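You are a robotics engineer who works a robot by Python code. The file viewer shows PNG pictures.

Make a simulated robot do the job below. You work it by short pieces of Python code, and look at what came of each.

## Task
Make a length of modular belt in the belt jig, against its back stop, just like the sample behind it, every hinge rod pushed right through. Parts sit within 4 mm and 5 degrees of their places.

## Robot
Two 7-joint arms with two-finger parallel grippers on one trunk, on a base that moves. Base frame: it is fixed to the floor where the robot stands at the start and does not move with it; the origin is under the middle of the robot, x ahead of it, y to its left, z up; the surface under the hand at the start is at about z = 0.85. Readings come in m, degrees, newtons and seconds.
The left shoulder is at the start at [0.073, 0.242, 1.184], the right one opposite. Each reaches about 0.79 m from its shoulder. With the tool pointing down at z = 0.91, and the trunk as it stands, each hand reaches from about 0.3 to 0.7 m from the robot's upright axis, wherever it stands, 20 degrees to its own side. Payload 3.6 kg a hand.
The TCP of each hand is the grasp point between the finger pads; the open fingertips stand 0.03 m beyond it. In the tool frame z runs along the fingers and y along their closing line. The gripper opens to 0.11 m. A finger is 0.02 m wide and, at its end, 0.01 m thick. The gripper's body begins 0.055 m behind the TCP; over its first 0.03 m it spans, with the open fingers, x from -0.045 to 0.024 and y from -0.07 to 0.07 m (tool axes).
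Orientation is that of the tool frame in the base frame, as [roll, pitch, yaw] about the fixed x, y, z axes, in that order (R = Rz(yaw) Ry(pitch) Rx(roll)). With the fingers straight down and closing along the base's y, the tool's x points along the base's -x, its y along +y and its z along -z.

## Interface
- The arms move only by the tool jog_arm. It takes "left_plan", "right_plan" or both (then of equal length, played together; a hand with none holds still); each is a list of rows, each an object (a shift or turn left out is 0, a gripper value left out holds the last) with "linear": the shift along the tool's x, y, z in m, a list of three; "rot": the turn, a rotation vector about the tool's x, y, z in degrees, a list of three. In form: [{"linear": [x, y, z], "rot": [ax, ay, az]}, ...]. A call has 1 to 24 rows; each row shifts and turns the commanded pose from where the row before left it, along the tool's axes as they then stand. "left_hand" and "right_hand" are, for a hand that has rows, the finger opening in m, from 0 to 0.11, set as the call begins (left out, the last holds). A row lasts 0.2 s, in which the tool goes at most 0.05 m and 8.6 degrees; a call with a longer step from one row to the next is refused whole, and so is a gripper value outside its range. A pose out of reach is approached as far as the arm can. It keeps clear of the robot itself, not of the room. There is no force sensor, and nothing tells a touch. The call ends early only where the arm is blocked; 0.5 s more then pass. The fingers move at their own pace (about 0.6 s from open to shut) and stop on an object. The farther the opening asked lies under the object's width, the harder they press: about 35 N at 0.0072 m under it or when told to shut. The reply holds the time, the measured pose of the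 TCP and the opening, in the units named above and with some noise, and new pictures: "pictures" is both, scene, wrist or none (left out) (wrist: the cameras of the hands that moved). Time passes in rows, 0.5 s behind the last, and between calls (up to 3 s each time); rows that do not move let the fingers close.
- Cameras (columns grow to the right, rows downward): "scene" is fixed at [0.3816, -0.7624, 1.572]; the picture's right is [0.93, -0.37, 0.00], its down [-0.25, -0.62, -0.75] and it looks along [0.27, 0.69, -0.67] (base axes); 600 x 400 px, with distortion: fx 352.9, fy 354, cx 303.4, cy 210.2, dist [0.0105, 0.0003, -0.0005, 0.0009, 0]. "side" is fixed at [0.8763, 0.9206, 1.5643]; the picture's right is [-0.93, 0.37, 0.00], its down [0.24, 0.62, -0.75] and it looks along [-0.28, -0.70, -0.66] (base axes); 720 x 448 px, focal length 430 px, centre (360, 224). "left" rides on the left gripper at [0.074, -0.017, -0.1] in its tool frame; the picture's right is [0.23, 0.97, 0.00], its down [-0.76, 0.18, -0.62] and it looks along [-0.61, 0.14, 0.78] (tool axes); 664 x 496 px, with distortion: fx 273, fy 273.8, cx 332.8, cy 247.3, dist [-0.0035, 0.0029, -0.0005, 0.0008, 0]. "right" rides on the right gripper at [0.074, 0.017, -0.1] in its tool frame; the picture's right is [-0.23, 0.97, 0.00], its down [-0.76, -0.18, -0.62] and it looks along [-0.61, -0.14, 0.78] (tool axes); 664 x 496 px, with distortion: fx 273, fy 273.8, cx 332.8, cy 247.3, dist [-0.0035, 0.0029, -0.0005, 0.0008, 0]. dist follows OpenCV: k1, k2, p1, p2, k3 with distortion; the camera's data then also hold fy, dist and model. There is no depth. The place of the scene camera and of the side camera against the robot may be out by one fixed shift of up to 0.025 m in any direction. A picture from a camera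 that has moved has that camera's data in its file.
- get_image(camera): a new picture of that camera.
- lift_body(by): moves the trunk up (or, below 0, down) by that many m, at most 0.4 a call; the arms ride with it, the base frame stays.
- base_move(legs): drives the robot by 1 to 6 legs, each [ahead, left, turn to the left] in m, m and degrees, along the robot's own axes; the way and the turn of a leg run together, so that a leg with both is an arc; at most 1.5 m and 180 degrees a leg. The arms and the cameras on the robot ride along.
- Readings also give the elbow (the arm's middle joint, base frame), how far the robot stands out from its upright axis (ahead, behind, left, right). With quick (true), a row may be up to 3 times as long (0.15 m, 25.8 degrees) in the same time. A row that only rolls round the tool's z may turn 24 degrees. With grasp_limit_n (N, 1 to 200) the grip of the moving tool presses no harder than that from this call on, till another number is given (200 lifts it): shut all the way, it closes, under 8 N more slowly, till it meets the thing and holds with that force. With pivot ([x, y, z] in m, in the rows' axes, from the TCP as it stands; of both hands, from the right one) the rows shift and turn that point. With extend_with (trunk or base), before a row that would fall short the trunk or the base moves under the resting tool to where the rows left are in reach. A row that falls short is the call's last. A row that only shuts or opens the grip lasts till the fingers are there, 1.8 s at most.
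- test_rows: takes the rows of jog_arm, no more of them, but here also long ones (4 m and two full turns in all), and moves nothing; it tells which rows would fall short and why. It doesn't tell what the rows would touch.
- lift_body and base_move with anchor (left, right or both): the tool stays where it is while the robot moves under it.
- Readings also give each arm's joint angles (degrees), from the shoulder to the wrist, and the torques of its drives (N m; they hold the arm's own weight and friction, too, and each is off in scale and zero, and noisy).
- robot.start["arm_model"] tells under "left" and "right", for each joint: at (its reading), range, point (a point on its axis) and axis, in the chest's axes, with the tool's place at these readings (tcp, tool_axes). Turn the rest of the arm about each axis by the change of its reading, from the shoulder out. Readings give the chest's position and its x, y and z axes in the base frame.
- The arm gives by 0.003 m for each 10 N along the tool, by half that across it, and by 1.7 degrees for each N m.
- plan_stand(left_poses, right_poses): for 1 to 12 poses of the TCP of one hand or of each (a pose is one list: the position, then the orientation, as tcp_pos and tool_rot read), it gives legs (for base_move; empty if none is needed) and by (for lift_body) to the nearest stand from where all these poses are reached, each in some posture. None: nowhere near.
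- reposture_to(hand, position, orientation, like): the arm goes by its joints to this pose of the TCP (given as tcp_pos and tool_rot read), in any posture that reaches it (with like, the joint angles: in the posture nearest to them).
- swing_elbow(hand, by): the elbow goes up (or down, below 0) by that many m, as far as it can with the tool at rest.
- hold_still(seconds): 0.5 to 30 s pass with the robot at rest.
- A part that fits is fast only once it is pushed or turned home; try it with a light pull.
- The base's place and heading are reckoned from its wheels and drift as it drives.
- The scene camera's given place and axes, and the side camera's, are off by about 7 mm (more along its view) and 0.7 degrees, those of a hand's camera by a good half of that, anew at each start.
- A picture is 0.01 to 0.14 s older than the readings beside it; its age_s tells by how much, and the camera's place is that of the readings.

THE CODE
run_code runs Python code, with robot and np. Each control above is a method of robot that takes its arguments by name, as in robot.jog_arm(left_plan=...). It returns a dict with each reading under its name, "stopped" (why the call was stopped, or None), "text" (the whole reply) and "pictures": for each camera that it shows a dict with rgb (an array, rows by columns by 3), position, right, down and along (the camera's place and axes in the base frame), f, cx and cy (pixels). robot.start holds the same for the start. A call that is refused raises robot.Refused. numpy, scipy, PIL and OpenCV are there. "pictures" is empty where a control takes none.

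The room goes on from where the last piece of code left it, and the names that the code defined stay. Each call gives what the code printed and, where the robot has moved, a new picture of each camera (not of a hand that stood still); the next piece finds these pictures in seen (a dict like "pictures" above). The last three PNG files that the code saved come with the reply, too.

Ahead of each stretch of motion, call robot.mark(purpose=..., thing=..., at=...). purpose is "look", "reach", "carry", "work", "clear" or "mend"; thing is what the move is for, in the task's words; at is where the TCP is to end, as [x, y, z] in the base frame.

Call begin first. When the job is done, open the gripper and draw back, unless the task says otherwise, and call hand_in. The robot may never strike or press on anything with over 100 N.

Request:
begin()

```text
The code runs in /workdir/runs/start0.
time: 0.0
left_tcp_pos: [0.3789, 0.3158, 1.1569]
left_tool_rot: [180.0, 0.0, -179.9]
left_width: 0.1099
left_joint angles: [127.5, 68.3, -91.1, 119.4, 163.9, -136.1, 105.6]
left_joint torques: [10.01, -4.13, 6.11, -2.61, 0.04, -0.06, 0.01]
left_elbow: [0.2003, 0.5199, 1.2533]
right_tcp_pos: [0.4098, -0.0453, 1.2139]
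right_tool_rot: [179.9, 0.0, -179.9]
right_width: 0.1103
right_joint angles: [135.1, 19.2, -94.1, 95.3, -93.8, 116.5, -142.6]
right_joint torques: [8.71, 0.36, 7.22, -2.96, 0.09, -0.05, -0.05]
right_elbow: [0.3161, -0.3182, 1.367]
trunk travel left (down, up): [-0.3, 0.463]
robot x, y, heading: [0.0021, 0.0031, 0.1]
stands out: [0.467, 0.27, 0.587, 0.376]
chest position: [0.0539, -0.0006, 1.1869]
chest axes: [[0.989, 0.0, -0.1479], [0.0, 1.0, -0.0001], [0.1479, 0.0001, 0.989]]
at 0 s; pictures: scene, right, left, side
```

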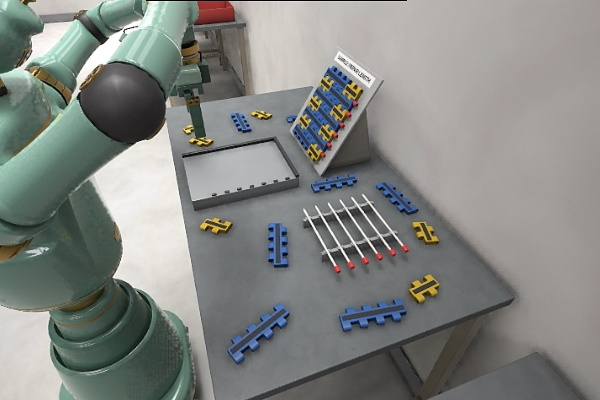

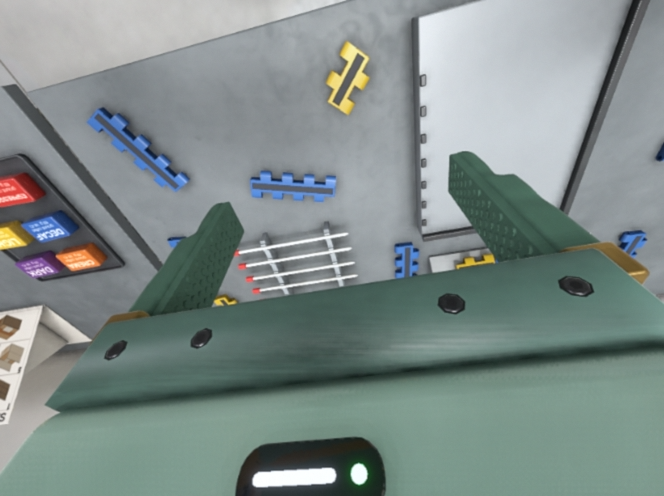

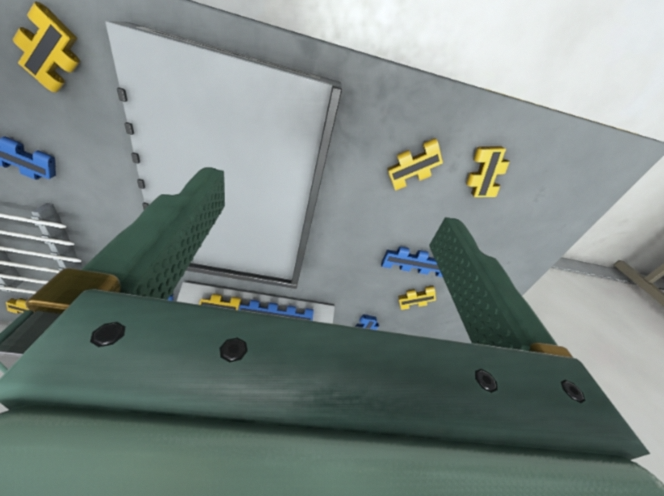

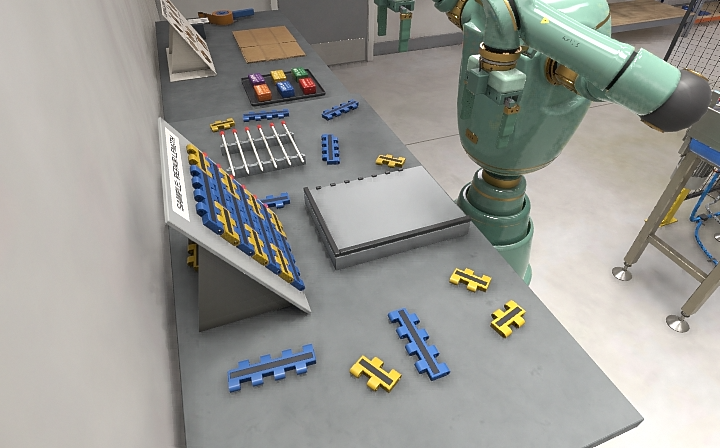

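```python
import numpy as np, cv2, os, json
from PIL import Image
S=robot.start
print(S.keys())
for k,v in S['pictures'].items():
    print(k,{a:(b if a!='rgb' else b.shape) for a,b in v.items()})
print(S['arm_model'])
def crop(p,x0,y0,x1,y1,s,name):
    im=p['rgb'] if isinstance(p,dict) else p
    c=Image.fromarray(im[y0:y1,x0:x1]).resize((int((x1-x0)*s),int((y1-y0)*s)),Image.LANCZOS)
    c.save(name)
P=S['pictures']
crop(P['scene'],270,40,400,190,7,'a.png')
crop(P['side'],150,100,330,330,5,'b.png')
crop(P['scene'],170,90,450,380,4,'c.png')
print(os.getcwd(),os.listdir('.'))
```

```text
dict_keys(['stopped', 'text', 'time', 'left_tcp_pos', 'left_tool_rot', 'left_width', 'left_joint angles', 'left_joint torques', 'left_elbow', 'right_tcp_pos', 'right_tool_rot', 'right_width', 'right_joint angles', 'right_joint torques', 'right_elbow', 'trunk travel left (down, up)', 'robot x, y, heading', 'stands out', 'chest position', 'chest axes', 'pictures', 'arm_model'])
scene {'position': array([ 0.3816, -0.7624,  1.572 ]), 'right': array([ 0.9297, -0.3684,  0.    ]), 'down': array([-0.2457, -0.6199, -0.7452]), 'along': array([ 0.2745,  0.6928, -0.6668]), 'f': 352.9, 'cx': 303.4, 'cy': 210.2, 'fy': 354.0, 'dist': array([ 0.0105,  0.0003, -0.0005,  0.0009,  0.    ]), 'model': 'radial', 'age_s': 0.021, 'rgb': (400, 600, 3)}
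right {'position': array([ 0.3353, -0.0267,  1.3162]), 'right': array([2.255e-01, 9.743e-01, 4.000e-04]), 'down': array([ 0.7621, -0.1767,  0.6229]), 'along': array([ 0.607 , -0.1402, -0.7823]), 'f': 273.0, 'cx': 332.8, 'cy': 247.3, 'fy': 273.8, 'dist': array([-0.0035,  0.0029, -0.0005,  0.0008,  0.    ]), 'model': 'radial', 'age_s': 0.021, 'rgb': (496, 664, 3)}
left {'position': array([0.3047, 0.2978, 1.257 ]), 'right': array([-2.276e-01,  9.737e-01, -9.000e-04]), 'down': array([0.762 , 0.1787, 0.6226]), 'along': array([ 0.6064,  0.141 , -0.7826]), 'f': 273.0, 'cx': 332.8, 'cy': 247.3, 'fy': 273.8, 'dist': array([-0.0035,  0.0029, -0.0005,  0.0008,  0.    ]), 'model': 'radial', 'age_s': 0.044, 'rgb': (496, 664, 3)}
side {'position': array([0.8763, 0.9206, 1.5643]), 'right': array([-0.9304,  0.3666,  0.    ]), 'down': array([ 0.2424,  0.6151, -0.7503]), 'along': array([-0.2751, -0.698 , -0.6611]), 'f': 430.2, 'cx': 360.0, 'cy': 224.0, 'age_s': 0.039, 'rgb': (448, 720, 3)}
{'left': {'at': [127.53, 68.32, -91.09, 119.41, 163.86, -136.1, 105.6], 'range': [[-66.0, 170.0], [-23.0, 147.0], [-147.0, 147.0], [2.0, 144.0], [-164.0, 164.0], [-164.0, 164.0], [-172.0, 172.0]], 'point': [[0.0194, 0.1735, 0.0002], [0.0194, 0.2415, 0.0002], [0.0468, 0.3285, 0.0213], [0.1326, 0.5207, 0.0866], [0.1975, 0.4673, 0.1343], [0.297, 0.3149, 0.2066], [0.3051, 0.3149, 0.1522]], 'axis': [[0.0, -1.0, -0.0001], [-0.6095, -0.0001, 0.7928], [-0.2929, -0.9292, -0.2253], [0.5953, 0.0072, -0.8034], [-0.5079, 0.7782, -0.3694], [-0.8991, 0.2321, 0.3712], [-0.148, 0.0001, 0.989]], 'slides': [False, False, False, False, False, False, False], 'tcp': [0.3251, 0.3149, 0.0187], 'tool_axes': [[-0.989, -0.001, -0.148], [-0.001, 1.0, -0.0002], [0.148, -0.0001, -0.989]]}, 'right': {'at': [135.05, 19.17, -94.11, 95.34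, -93.82, 116.51, -142.55], 'range': [[-66.0, 170.0], [-23.0, 147.0], [-147.0, 147.0], [2.0, 144.0], [-164.0, 164.0], [-164.0, 164.0], [-172.0, 172.0]], 'point': [[0.0194, -0.1738, 0.0002], [0.0194, -0.2419, 0.0002], [0.0818, -0.2726, 0.0628], [0.2357, -0.3169, 0.2141], [0.276, -0.2346, 0.2449], [0.3188, -0.0449, 0.2681], [0.3269, -0.0449, 0.2137]], 'axis': [[0.0, -1.0, -0.0001], [0.7081, 0.0001, -0.7061], [0.667, -0.3284, 0.6688], [-0.6897, 0.0676, 0.721], [0.2187, 0.9686, 0.1184], [-0.4473, 0.6874, -0.5723], [0.1476, 0.0003, -0.989]], 'slides': [False, False, False, False, False, False, False], 'tcp': [0.3469, -0.0448, 0.0802], 'tool_axes': [[-0.989, -0.0005, -0.1476], [-0.0006, 1.0, 0.0002], [0.1476, 0.0003, -0.989]]}}
/workdir/runs/start0 ['now.json', '.link', '.new', 'a.png', '.mark', 'c.png', '.shown', 'printed.txt', 'pics', 'b.png']
at 0 s; pictures: a.png, b.png, c.png
```

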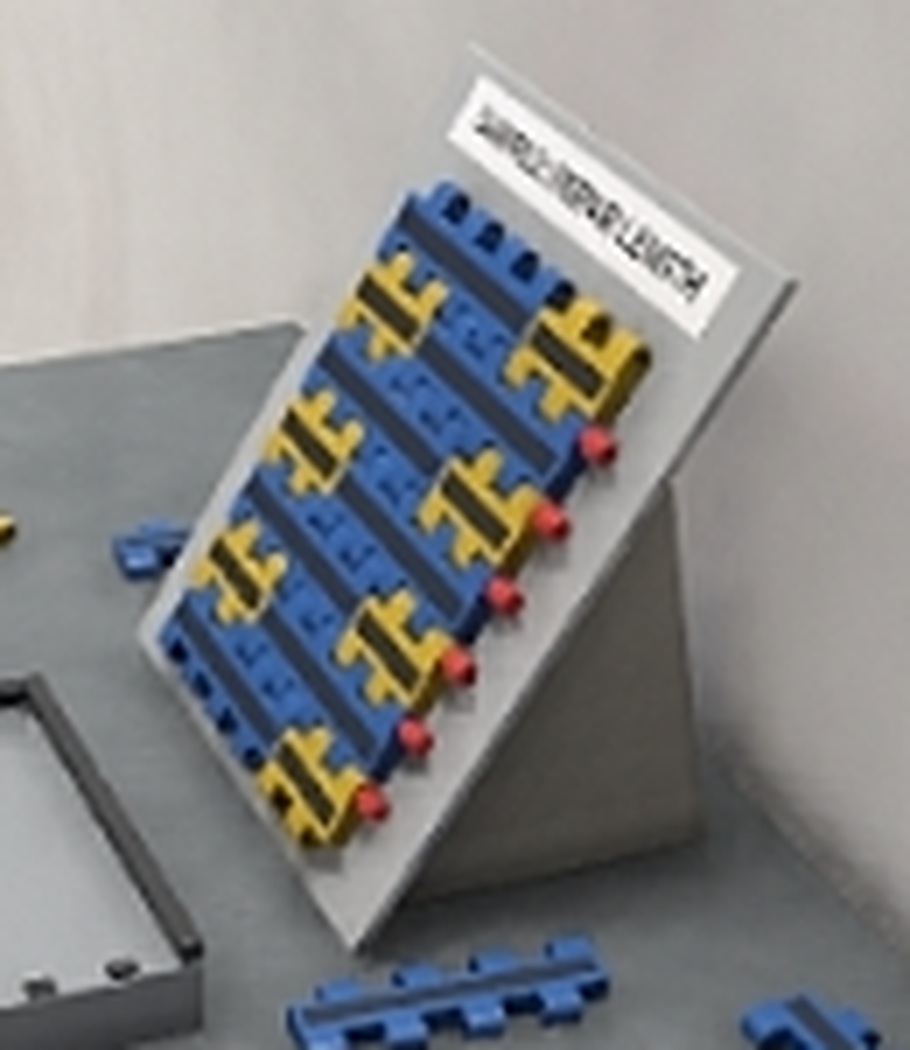

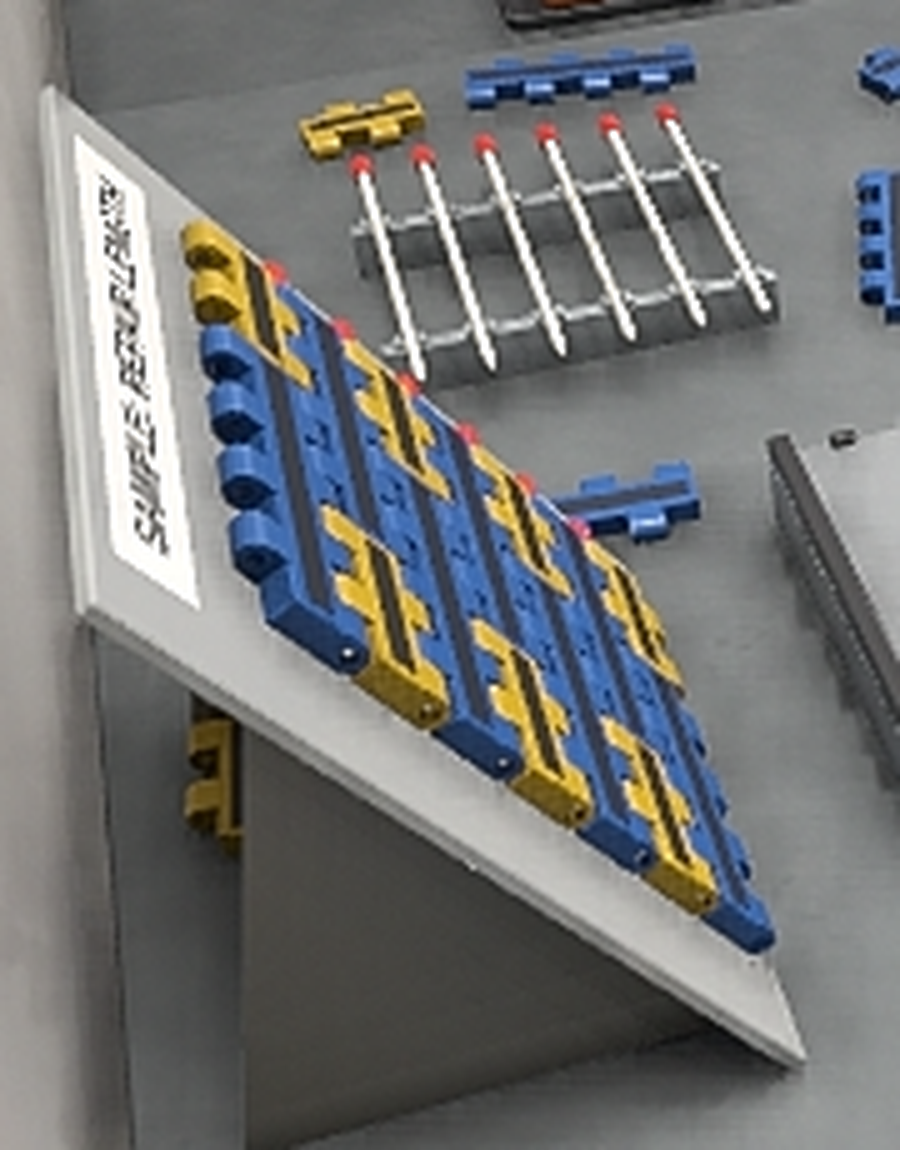

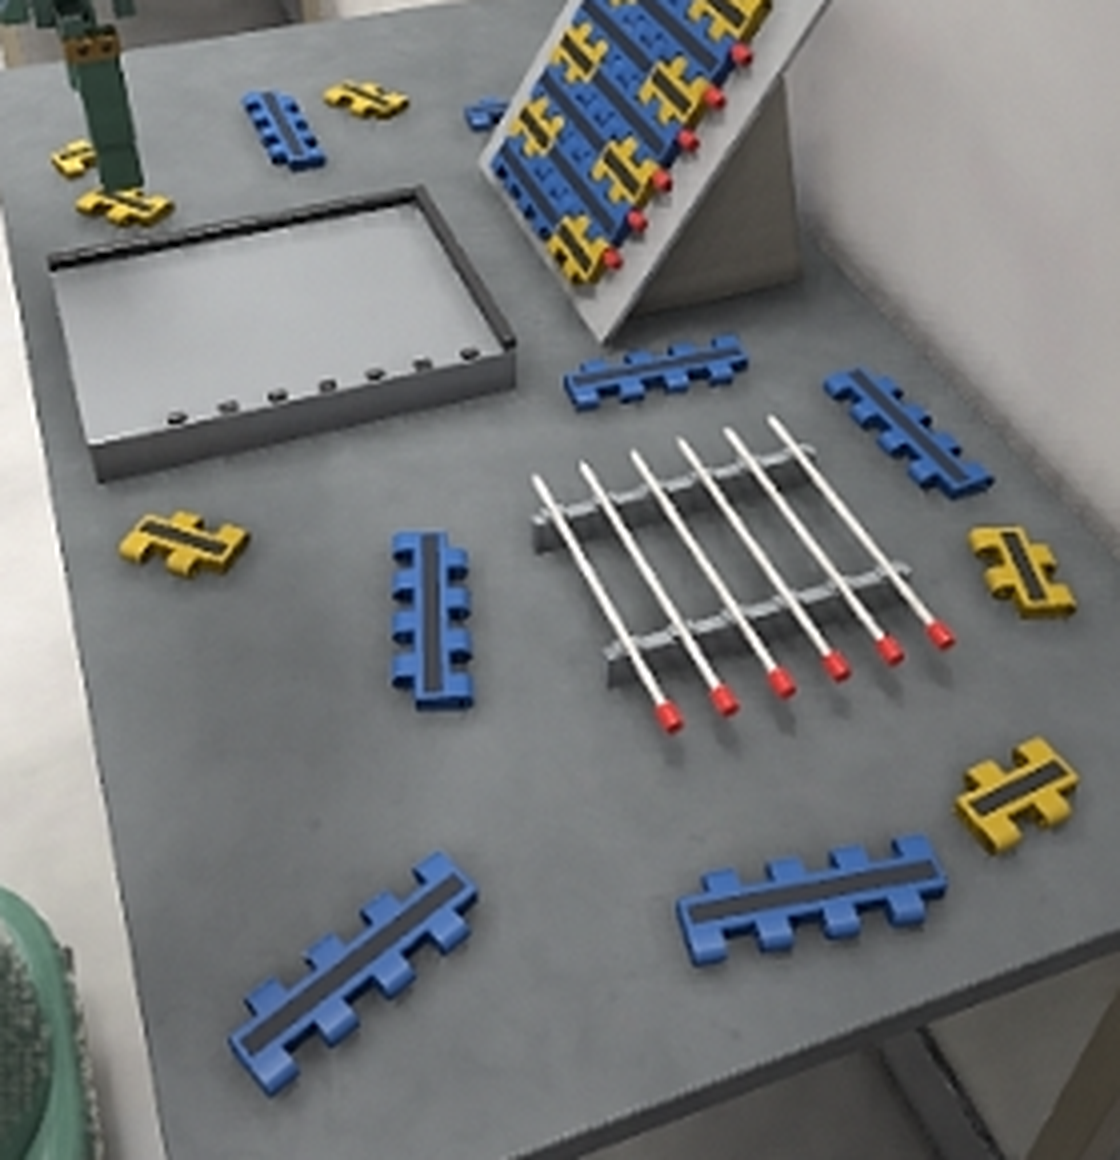

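```python
from scipy.spatial.transform import Rotation as Rot
def avg(cam,n=8):
    acc=None
    for i in range(n):
        r=robot.get_image(camera=cam); p=r['pictures'][cam]
        acc=p['rgb'].astype(np.float32) if acc is None else acc+p['rgb']
    q=dict(p); q['rgb']=(acc/n).round().astype(np.uint8); return q
def Kof(p):
    return np.array([[p['f'],0,p['cx']],[0,p.get('fy',p['f']),p['cy']],[0,0,1.]]), np.array(p.get('dist',np.zeros(5)),float)
def Rof(p): return np.array([p['right'],p['down'],p['along']])
def proj(p,X):
    X=np.asarray(X,float); sh=X.shape[:-1]; X=X.reshape(-1,3)
    c=(X-p['position'])@Rof(p).T
    K,d=Kof(p)
    x=c[:,0]/c[:,2]; y=c[:,1]/c[:,2]; r2=x*x+y*y
    k=1+d[0]*r2+d[1]*r2*r2+d[4]*r2**3
    xd=x*k+2*d[2]*x*y+d[3]*(r2+2*x*x); yd=y*k+d[2]*(r2+2*y*y)+2*d[3]*x*y
    u=np.stack([K[0,0]*xd+K[0,2],K[1,1]*yd+K[1,2]],1)
    u[c[:,2]<=0.005]=-1e4
    return u.reshape(sh+(2,))
def ray(p,uv):
    K,d=Kof(p)
    n=cv2.undistortPoints(np.array(uv,float).reshape(-1,1,2),K,d).reshape(-1,2)
    v=np.c_[n,np.ones(len(n))]@Rof(p)
    return v/np.linalg.norm(v,axis=1,keepdims=True)
def onz(p,uv,z):
    v=ray(p,uv); t=(z-p['position'][2])/v[:,2]
    return p['position']+v*t[:,None]
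def tri(obs):
    A=np.zeros((3,3)); b=np.zeros(3)
    for p,uv in obs:
        v=ray(p,uv)[0]; M=np.eye(3)-np.outer(v,v); A+=M; b+=M@p['position']
    X=np.linalg.solve(A,b)
    return X,[np.round(proj(p,X)-uv,1) for p,uv in obs]
def ortho(p,x0,x1,y0,y1,z,res=0.001,grid=0.05):
    # image up = +x, image left = +y
    xs=np.arange(x1,x0,-res); ys=np.arange(y1,y0,-res)
    X=np.stack(list(np.meshgrid(xs,ys,indexing='ij'))+[np.full((len(xs),len(ys)),z)],-1)
    u=proj(p,X).astype(np.float32)
    im=cv2.remap(p['rgb'],u[...,0],u[...,1],cv2.INTER_CUBIC)
    if grid:
        im=im.copy(); ov=im.copy()
        for gx in np.arange(np.ceil(x0/grid)*grid,x1,grid):
            r=int(round((x1-gx)/res)); cv2.line(ov,(0,r),(im.shape[1],r),(0,255,0),1); cv2.putText(im,'%.3f'%gx,(0,r-2),0,0.4,(255,0,255),1)
        for gy in np.arange(np.ceil(y0/grid)*grid,y1,grid):
            c=int(round((y1-gy)/res)); cv2.line(ov,(c,0),(c,im.shape[0]),(0,255,0),1); cv2.putText(im,'%.3f'%gy,(c+2,12),0,0.4,(255,0,255),1)
        im=cv2.addWeighted(im,0.75,ov,0.25,0)
    return im
def save(im,n): Image.fromarray(im).save(n)
A0={c:avg(c) for c in ['scene','side','left','right']}
save(ortho(A0['scene'],0.25,1.1,-0.6,0.75,0.86,0.001,0.1),'a.png')
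save(ortho(A0['side'],0.25,1.1,-0.6,0.75,0.86,0.001,0.1),'b.png')
save(np.vstack([ortho(A0['left'],0.25,0.95,-0.6,0.75,0.86,0.001,0.1),ortho(A0['right'],0.25,0.95,-0.6,0.75,0.86,0.001,0.1)]),'c.png')
```

```text
at 0 s; pictures: a.png, b.png, c.png
```

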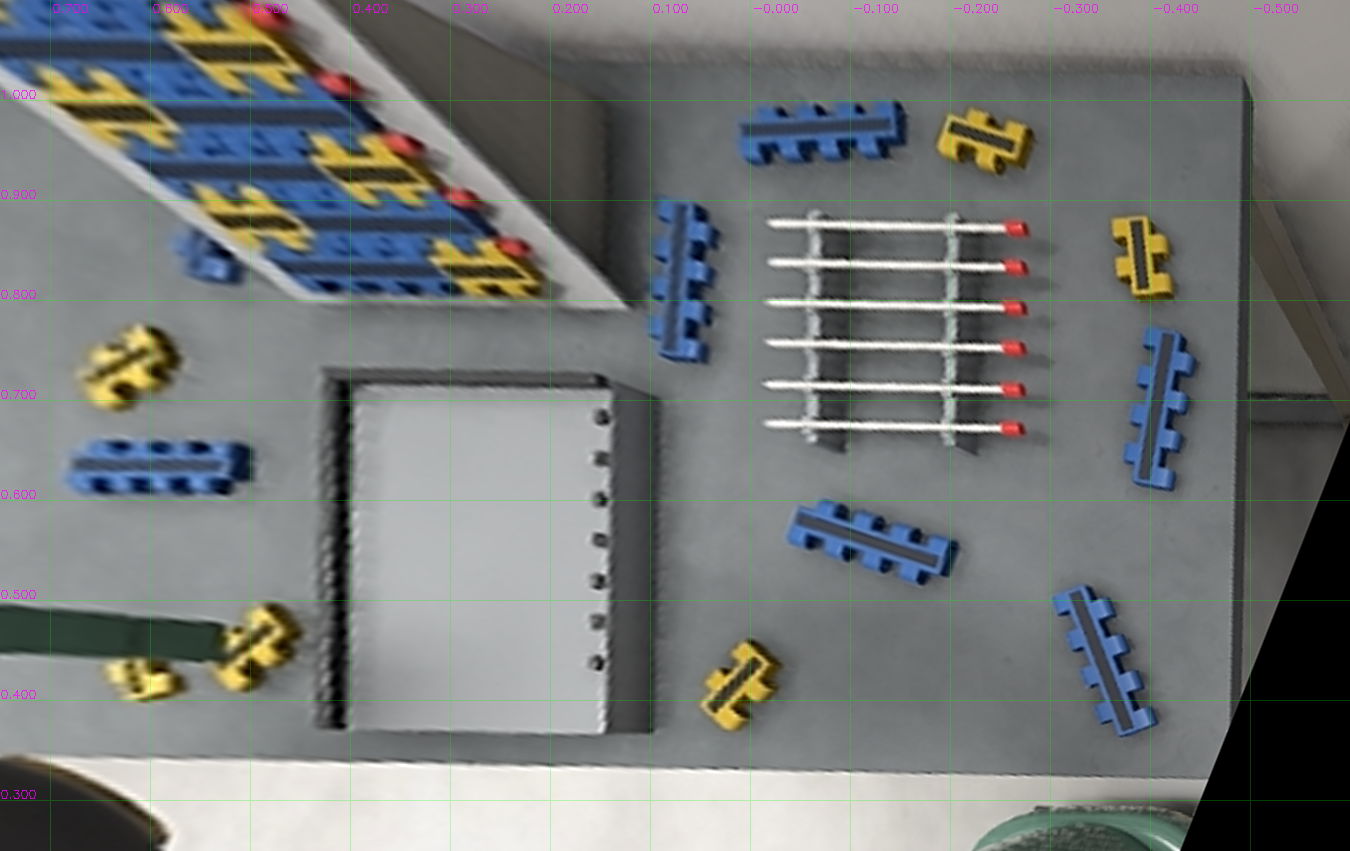

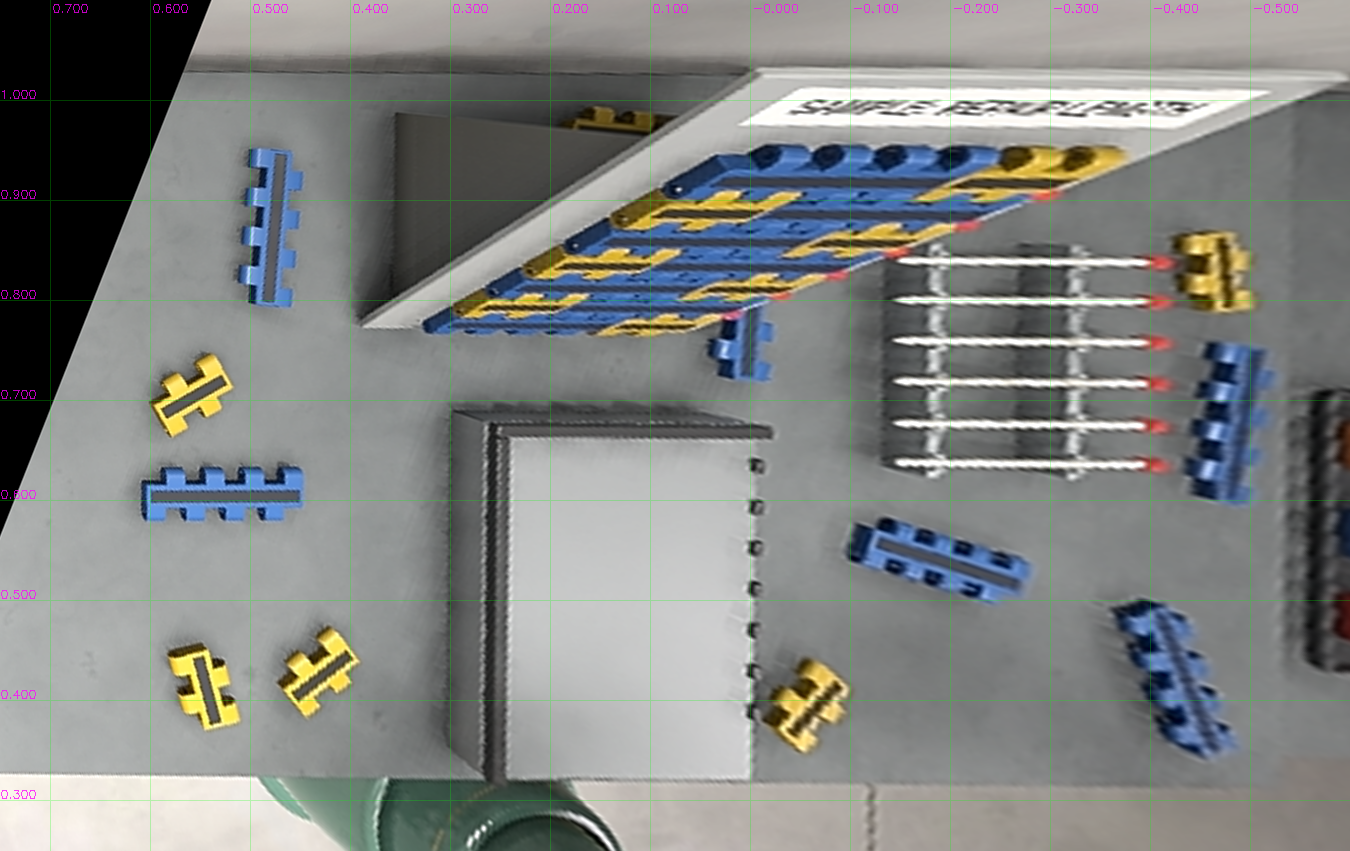

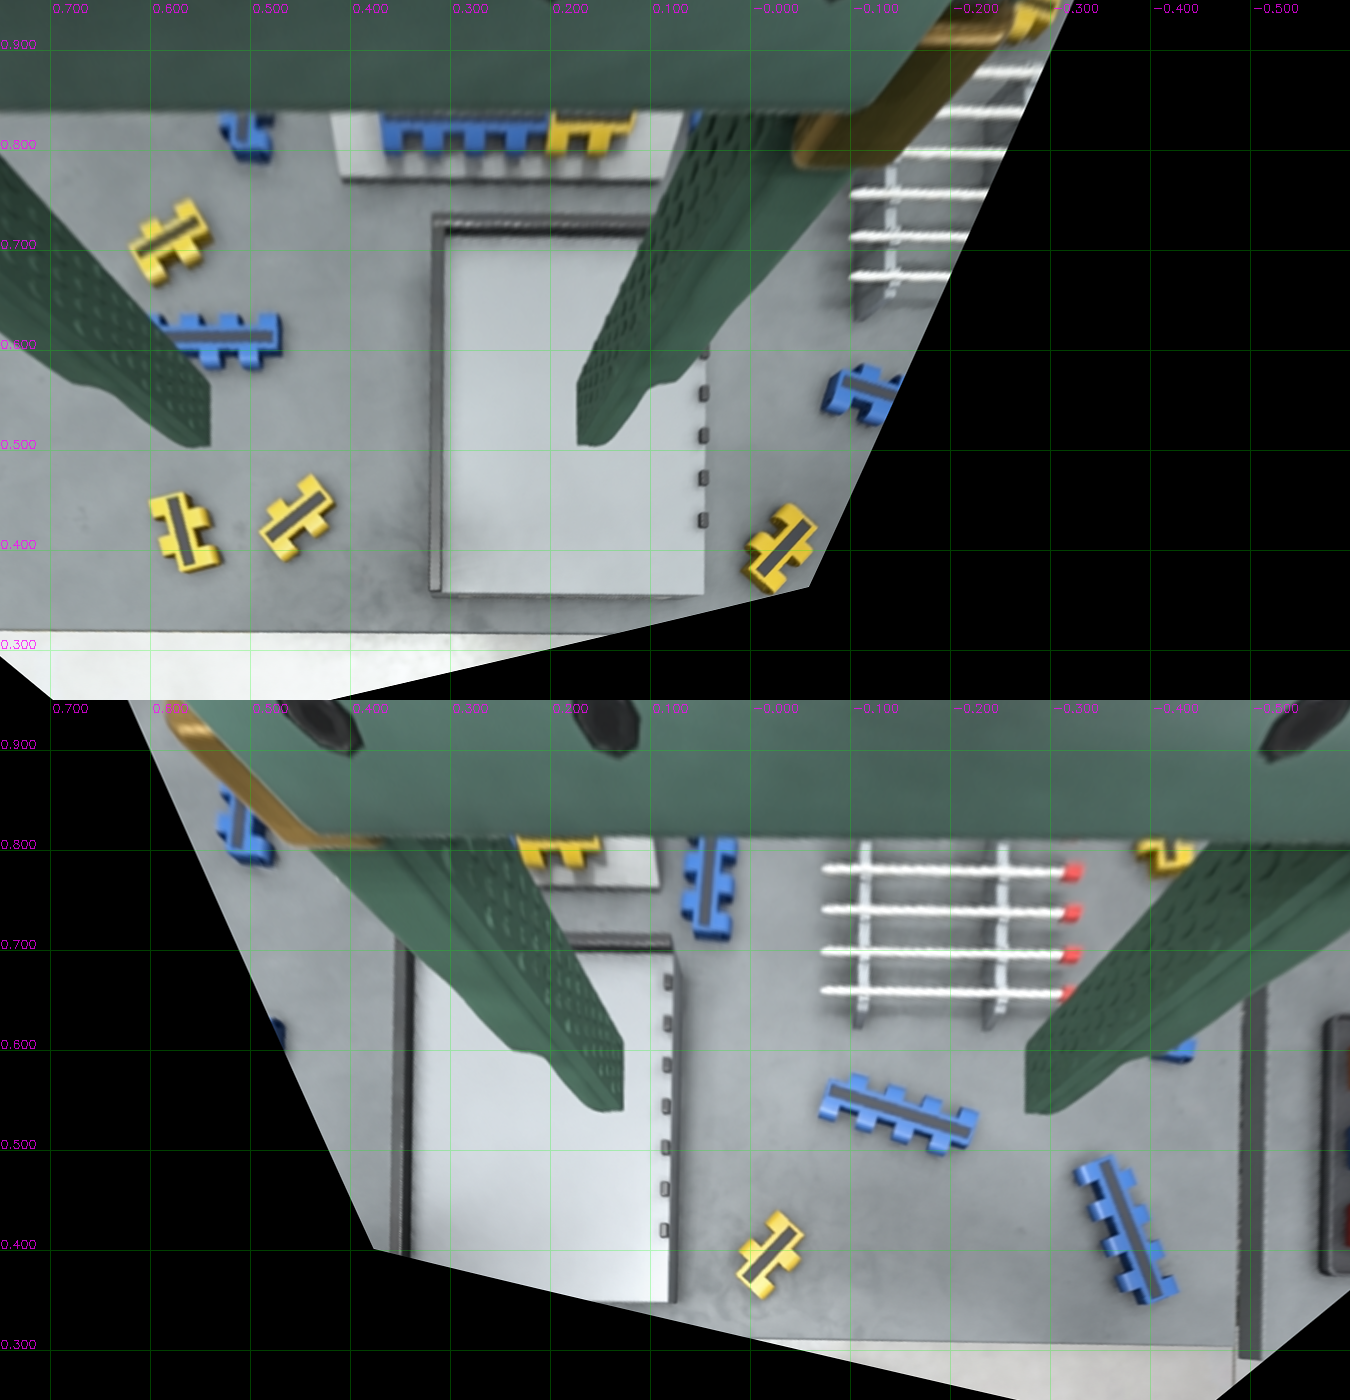

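```python
A0['side']=avg('side',24); A0['scene']=avg('scene',24)
crop(A0['side'],150,200,250,345,8,'a.png')
crop(A0['side'],290,150,490,280,6,'b.png')
crop(A0['scene'],170,120,320,220,8,'c.png')
```

```text
at 0 s; pictures: a.png, b.png, c.png
```

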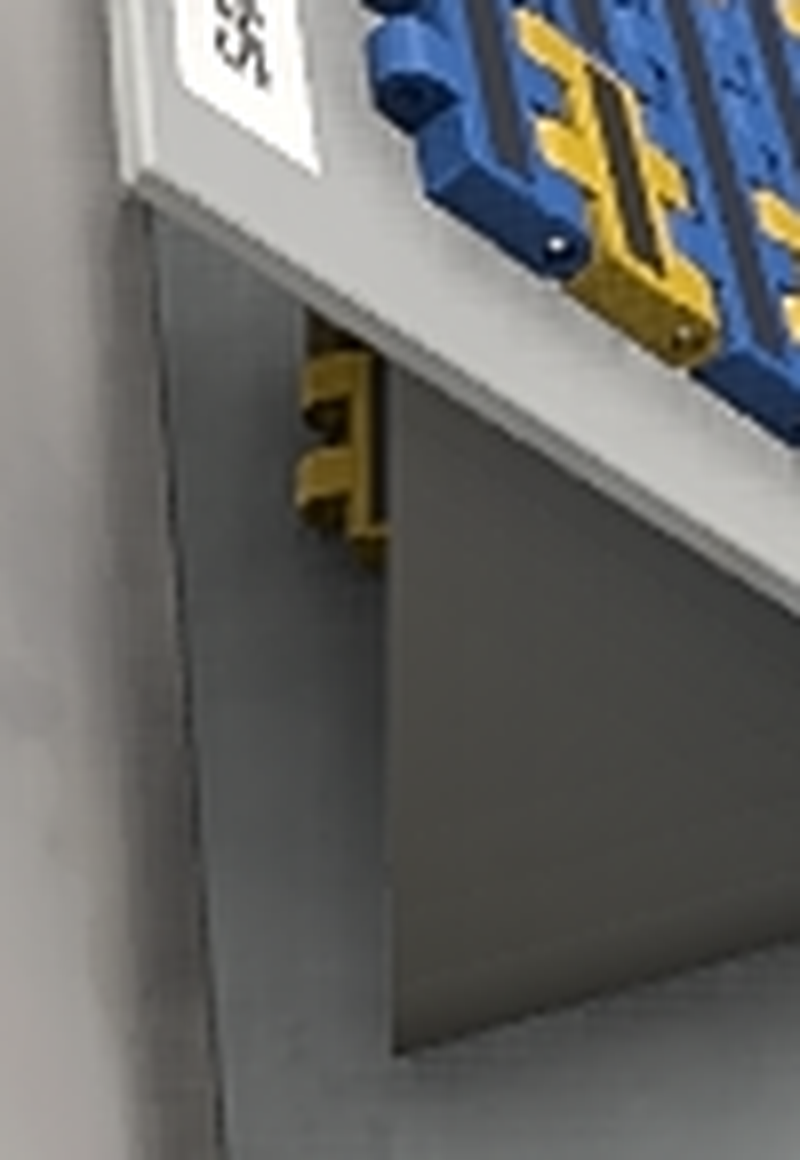

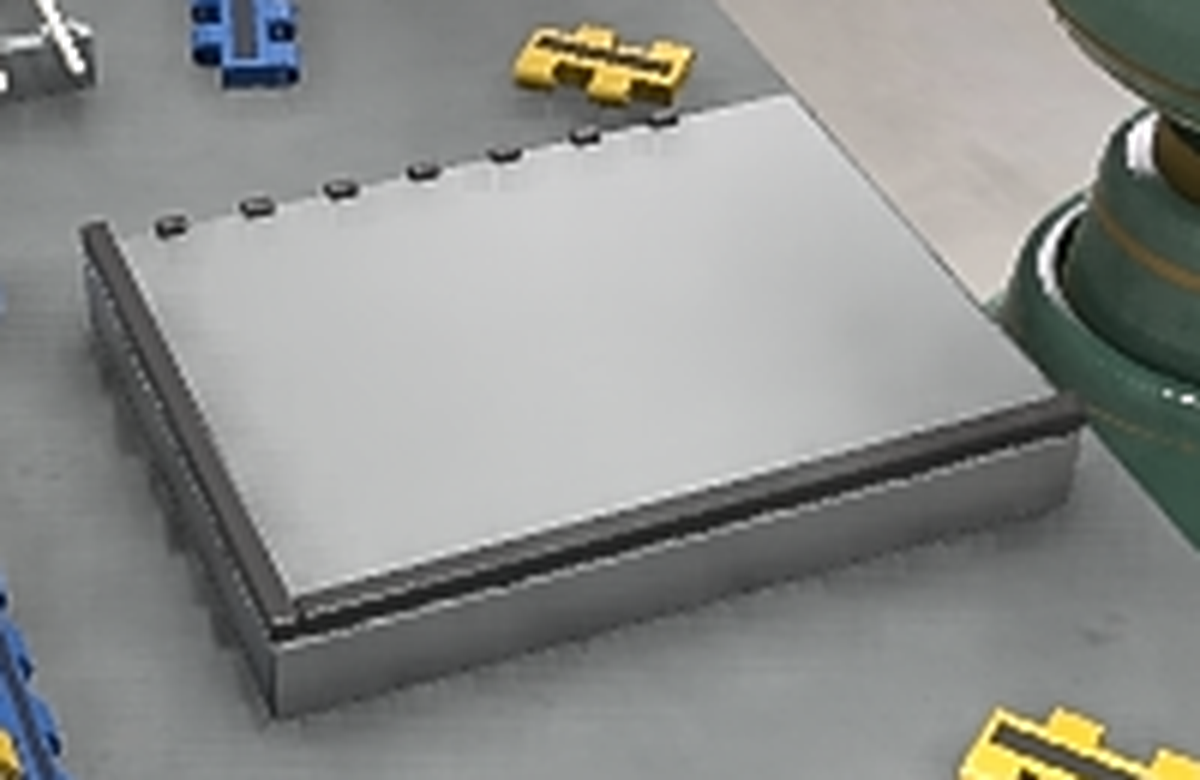

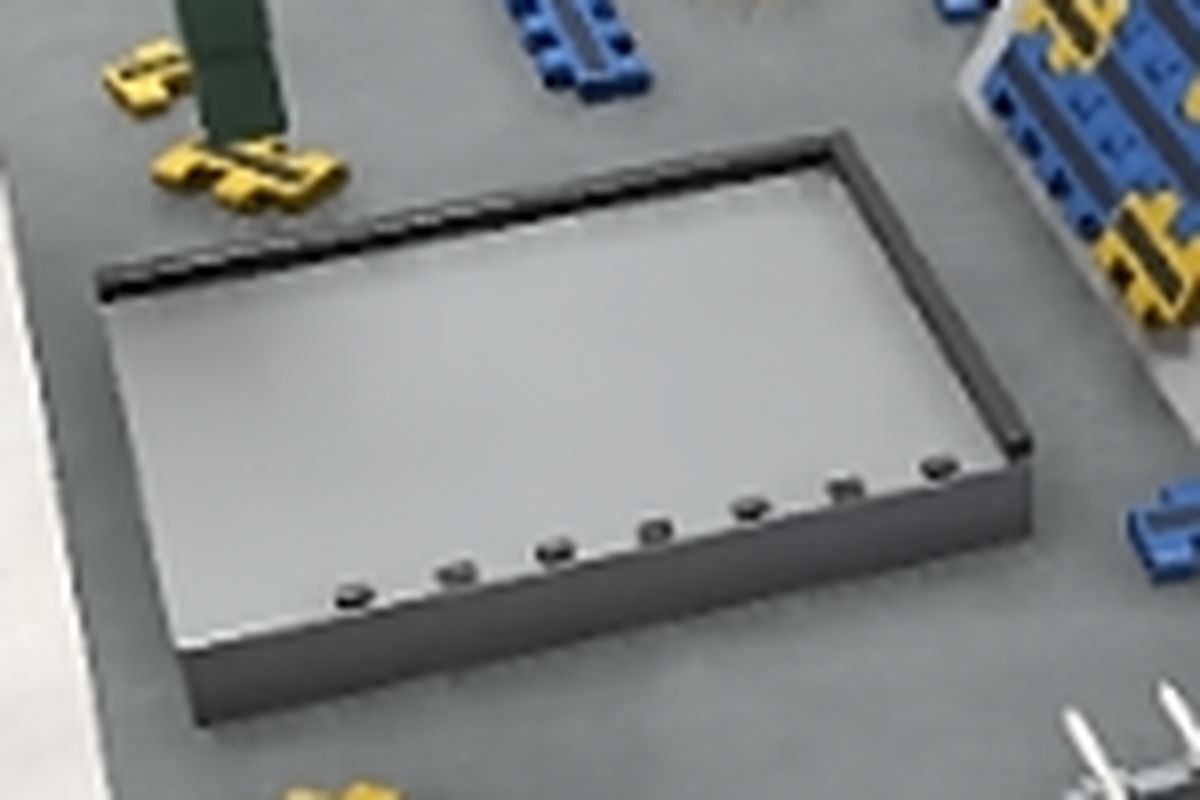

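```python
A0['left']=avg('left',16); A0['right']=avg('right',16)
def cropg(p,x0,y0,x1,y1,s,name=None,step=10,pts=None):
    im=p['rgb'] if isinstance(p,dict) else p
    M=np.array([[1/s,0,x0],[0,1/s,y0]])
    c=cv2.warpAffine(im,M,(int((x1-x0)*s),int((y1-y0)*s)),flags=cv2.INTER_CUBIC|cv2.WARP_INVERSE_MAP)
    if step:
        for u in range(int(np.ceil(x0/step)*step),int(x1),step):
            X=int(round((u-x0)*s)); cv2.line(c,(X,0),(X,8),(255,0,255),1); cv2.putText(c,str(u),(X+2,18),0,0.35,(255,0,255),1)
        for v in range(int(np.ceil(y0/step)*step),int(y1),step):
            Y=int(round((v-y0)*s)); cv2.line(c,(0,Y),(8,Y),(255,0,255),1); cv2.putText(c,str(v),(10,Y+4),0,0.35,(255,0,255),1)
    if pts is not None:
        for q in np.array(pts).reshape(-1,2):
            cv2.circle(c,(int(round((q[0]-x0)*s)),int(round((q[1]-y0)*s))),2,(255,0,0),-1)
    if name: save(c,name)
    return c
cropg(A0['left'],370,120,530,340,6,'a.png')
cropg(A0['left'],0,0,360,330,4,'b.png',20)
cropg(A0['right'],220,0,520,310,4,'c.png',20);
```

```text
at 0 s; pictures: a.png, b.png, c.png
```

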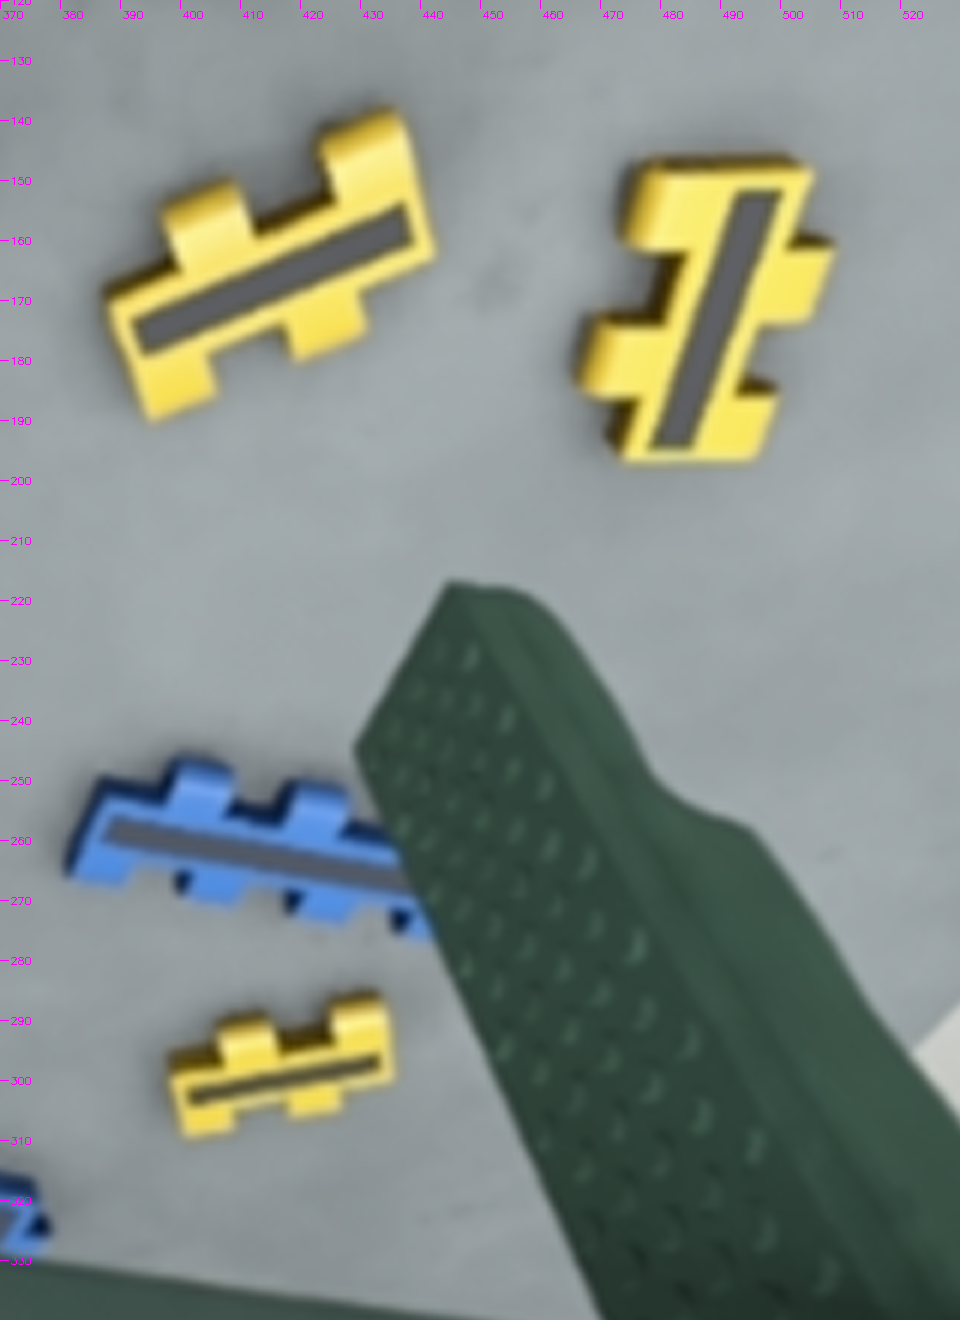

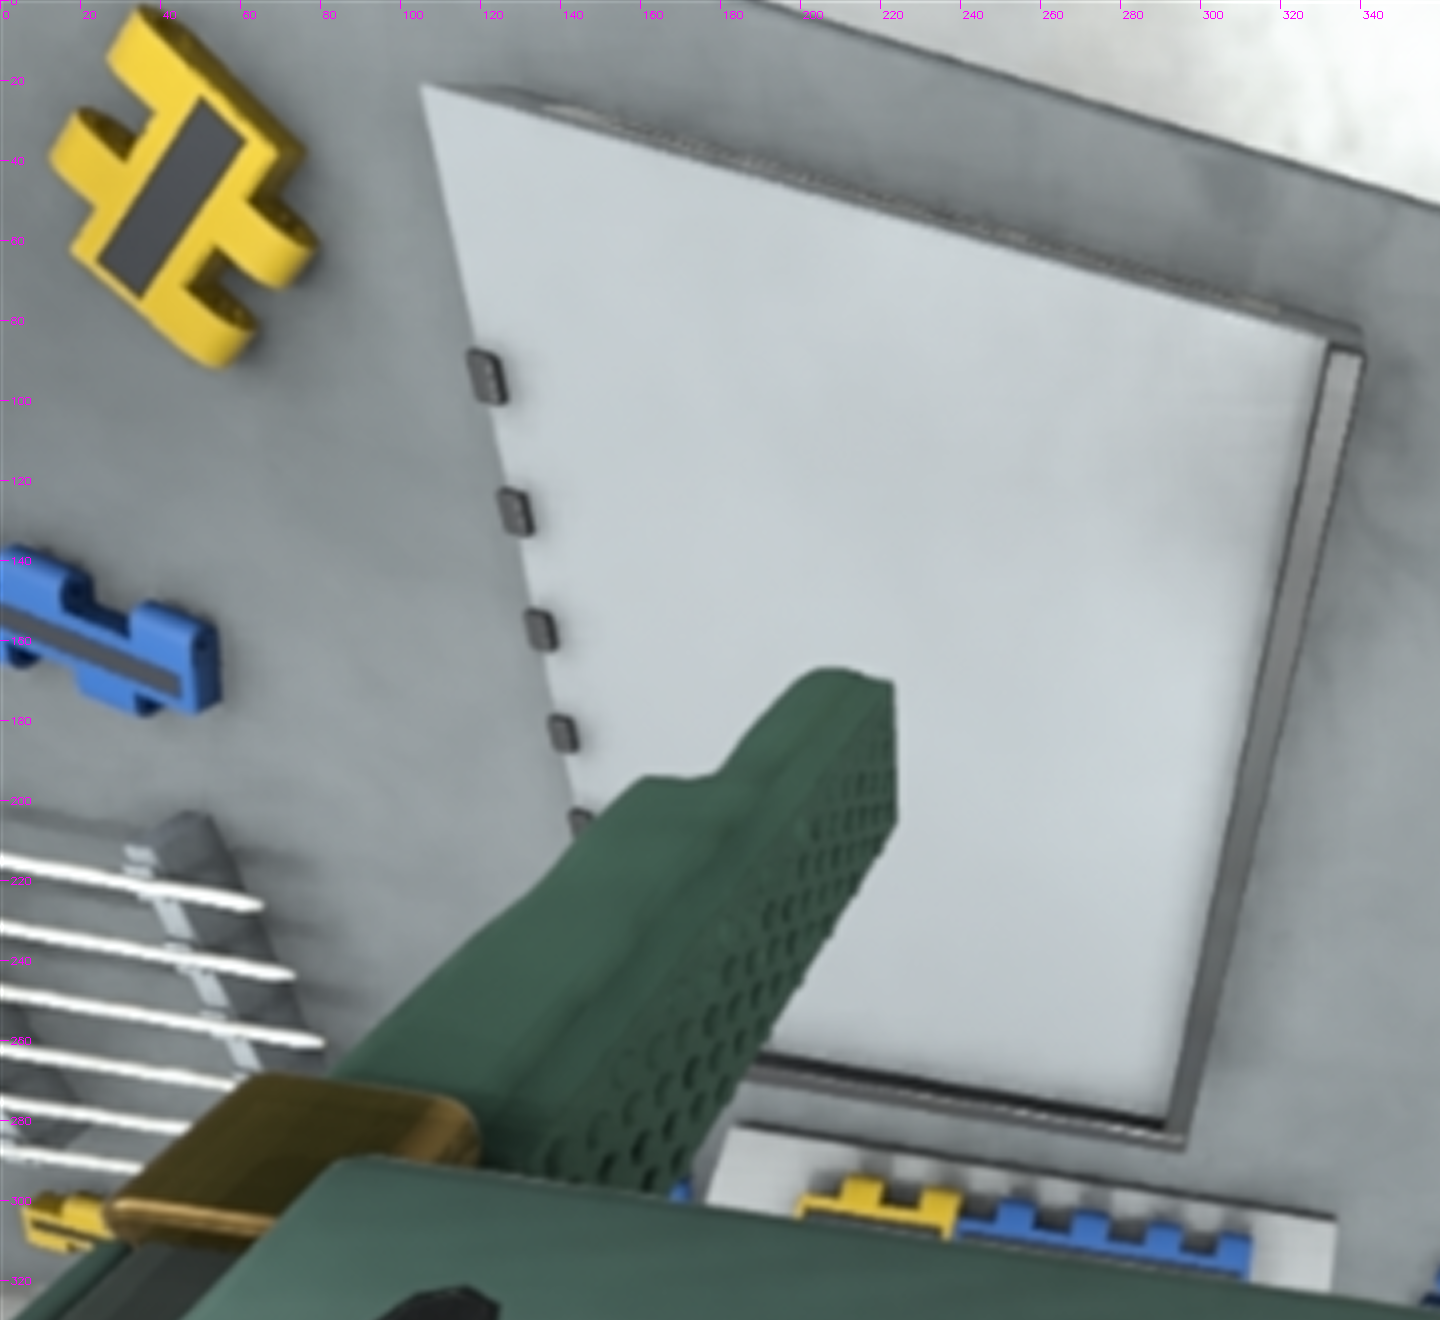

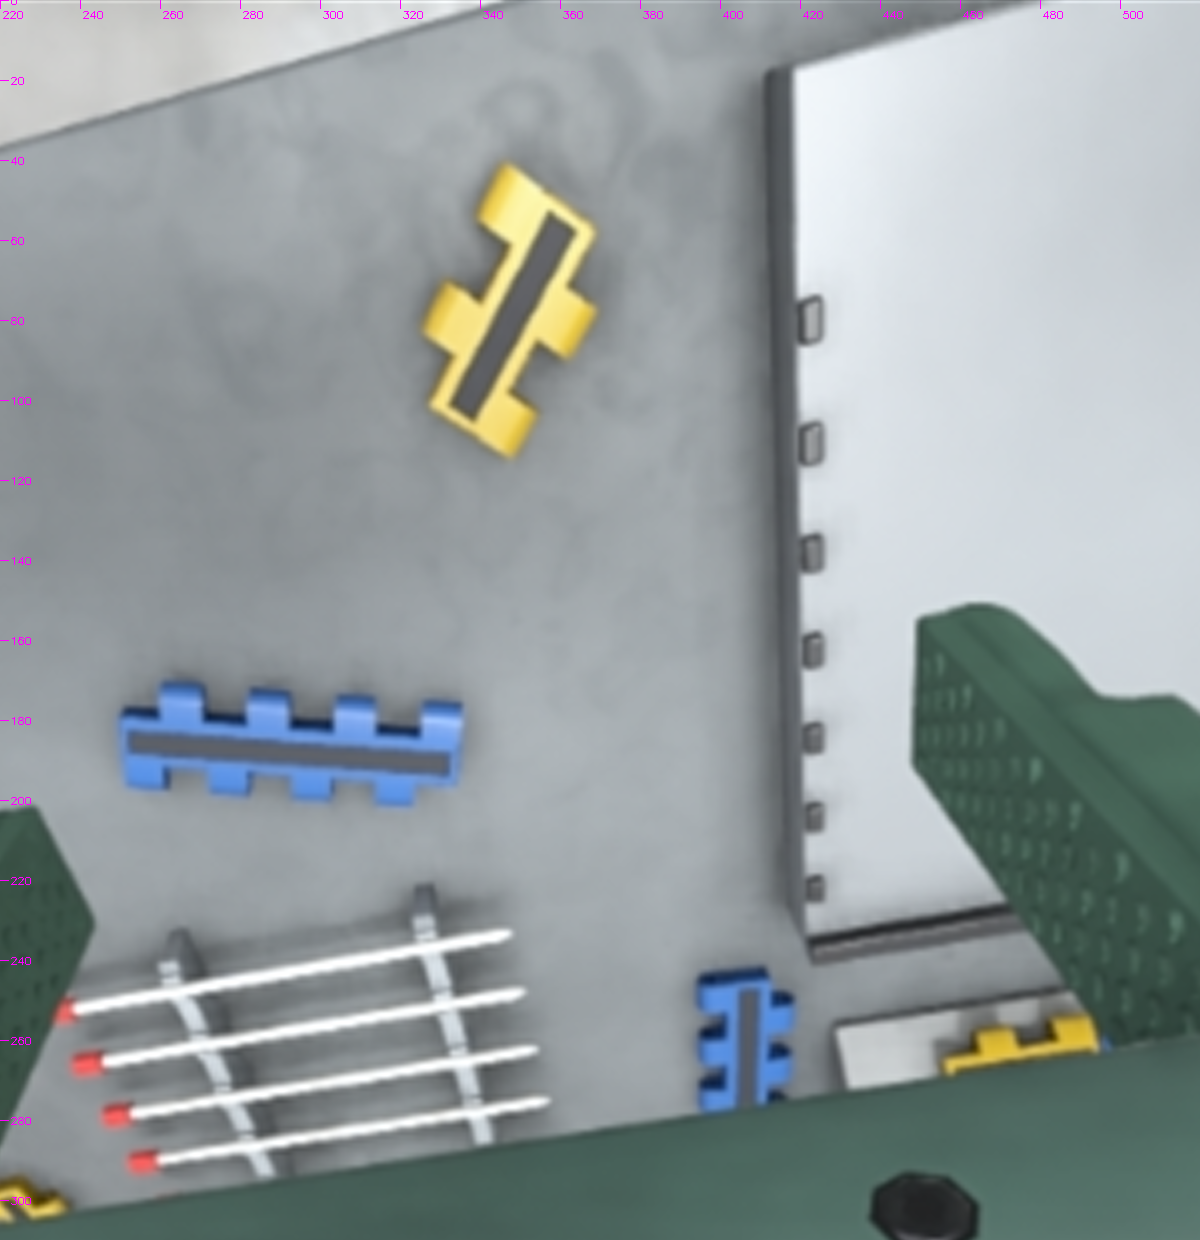

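```python
cropg(A0['scene'],175,100,345,245,8,'a.png')
cropg(A0['scene'],255,165,445,335,7,'b.png')
cropg(A0['scene'],280,40,400,185,8,'c.png');
```

```text
at 0 s; pictures: a.png, b.png, c.png
```

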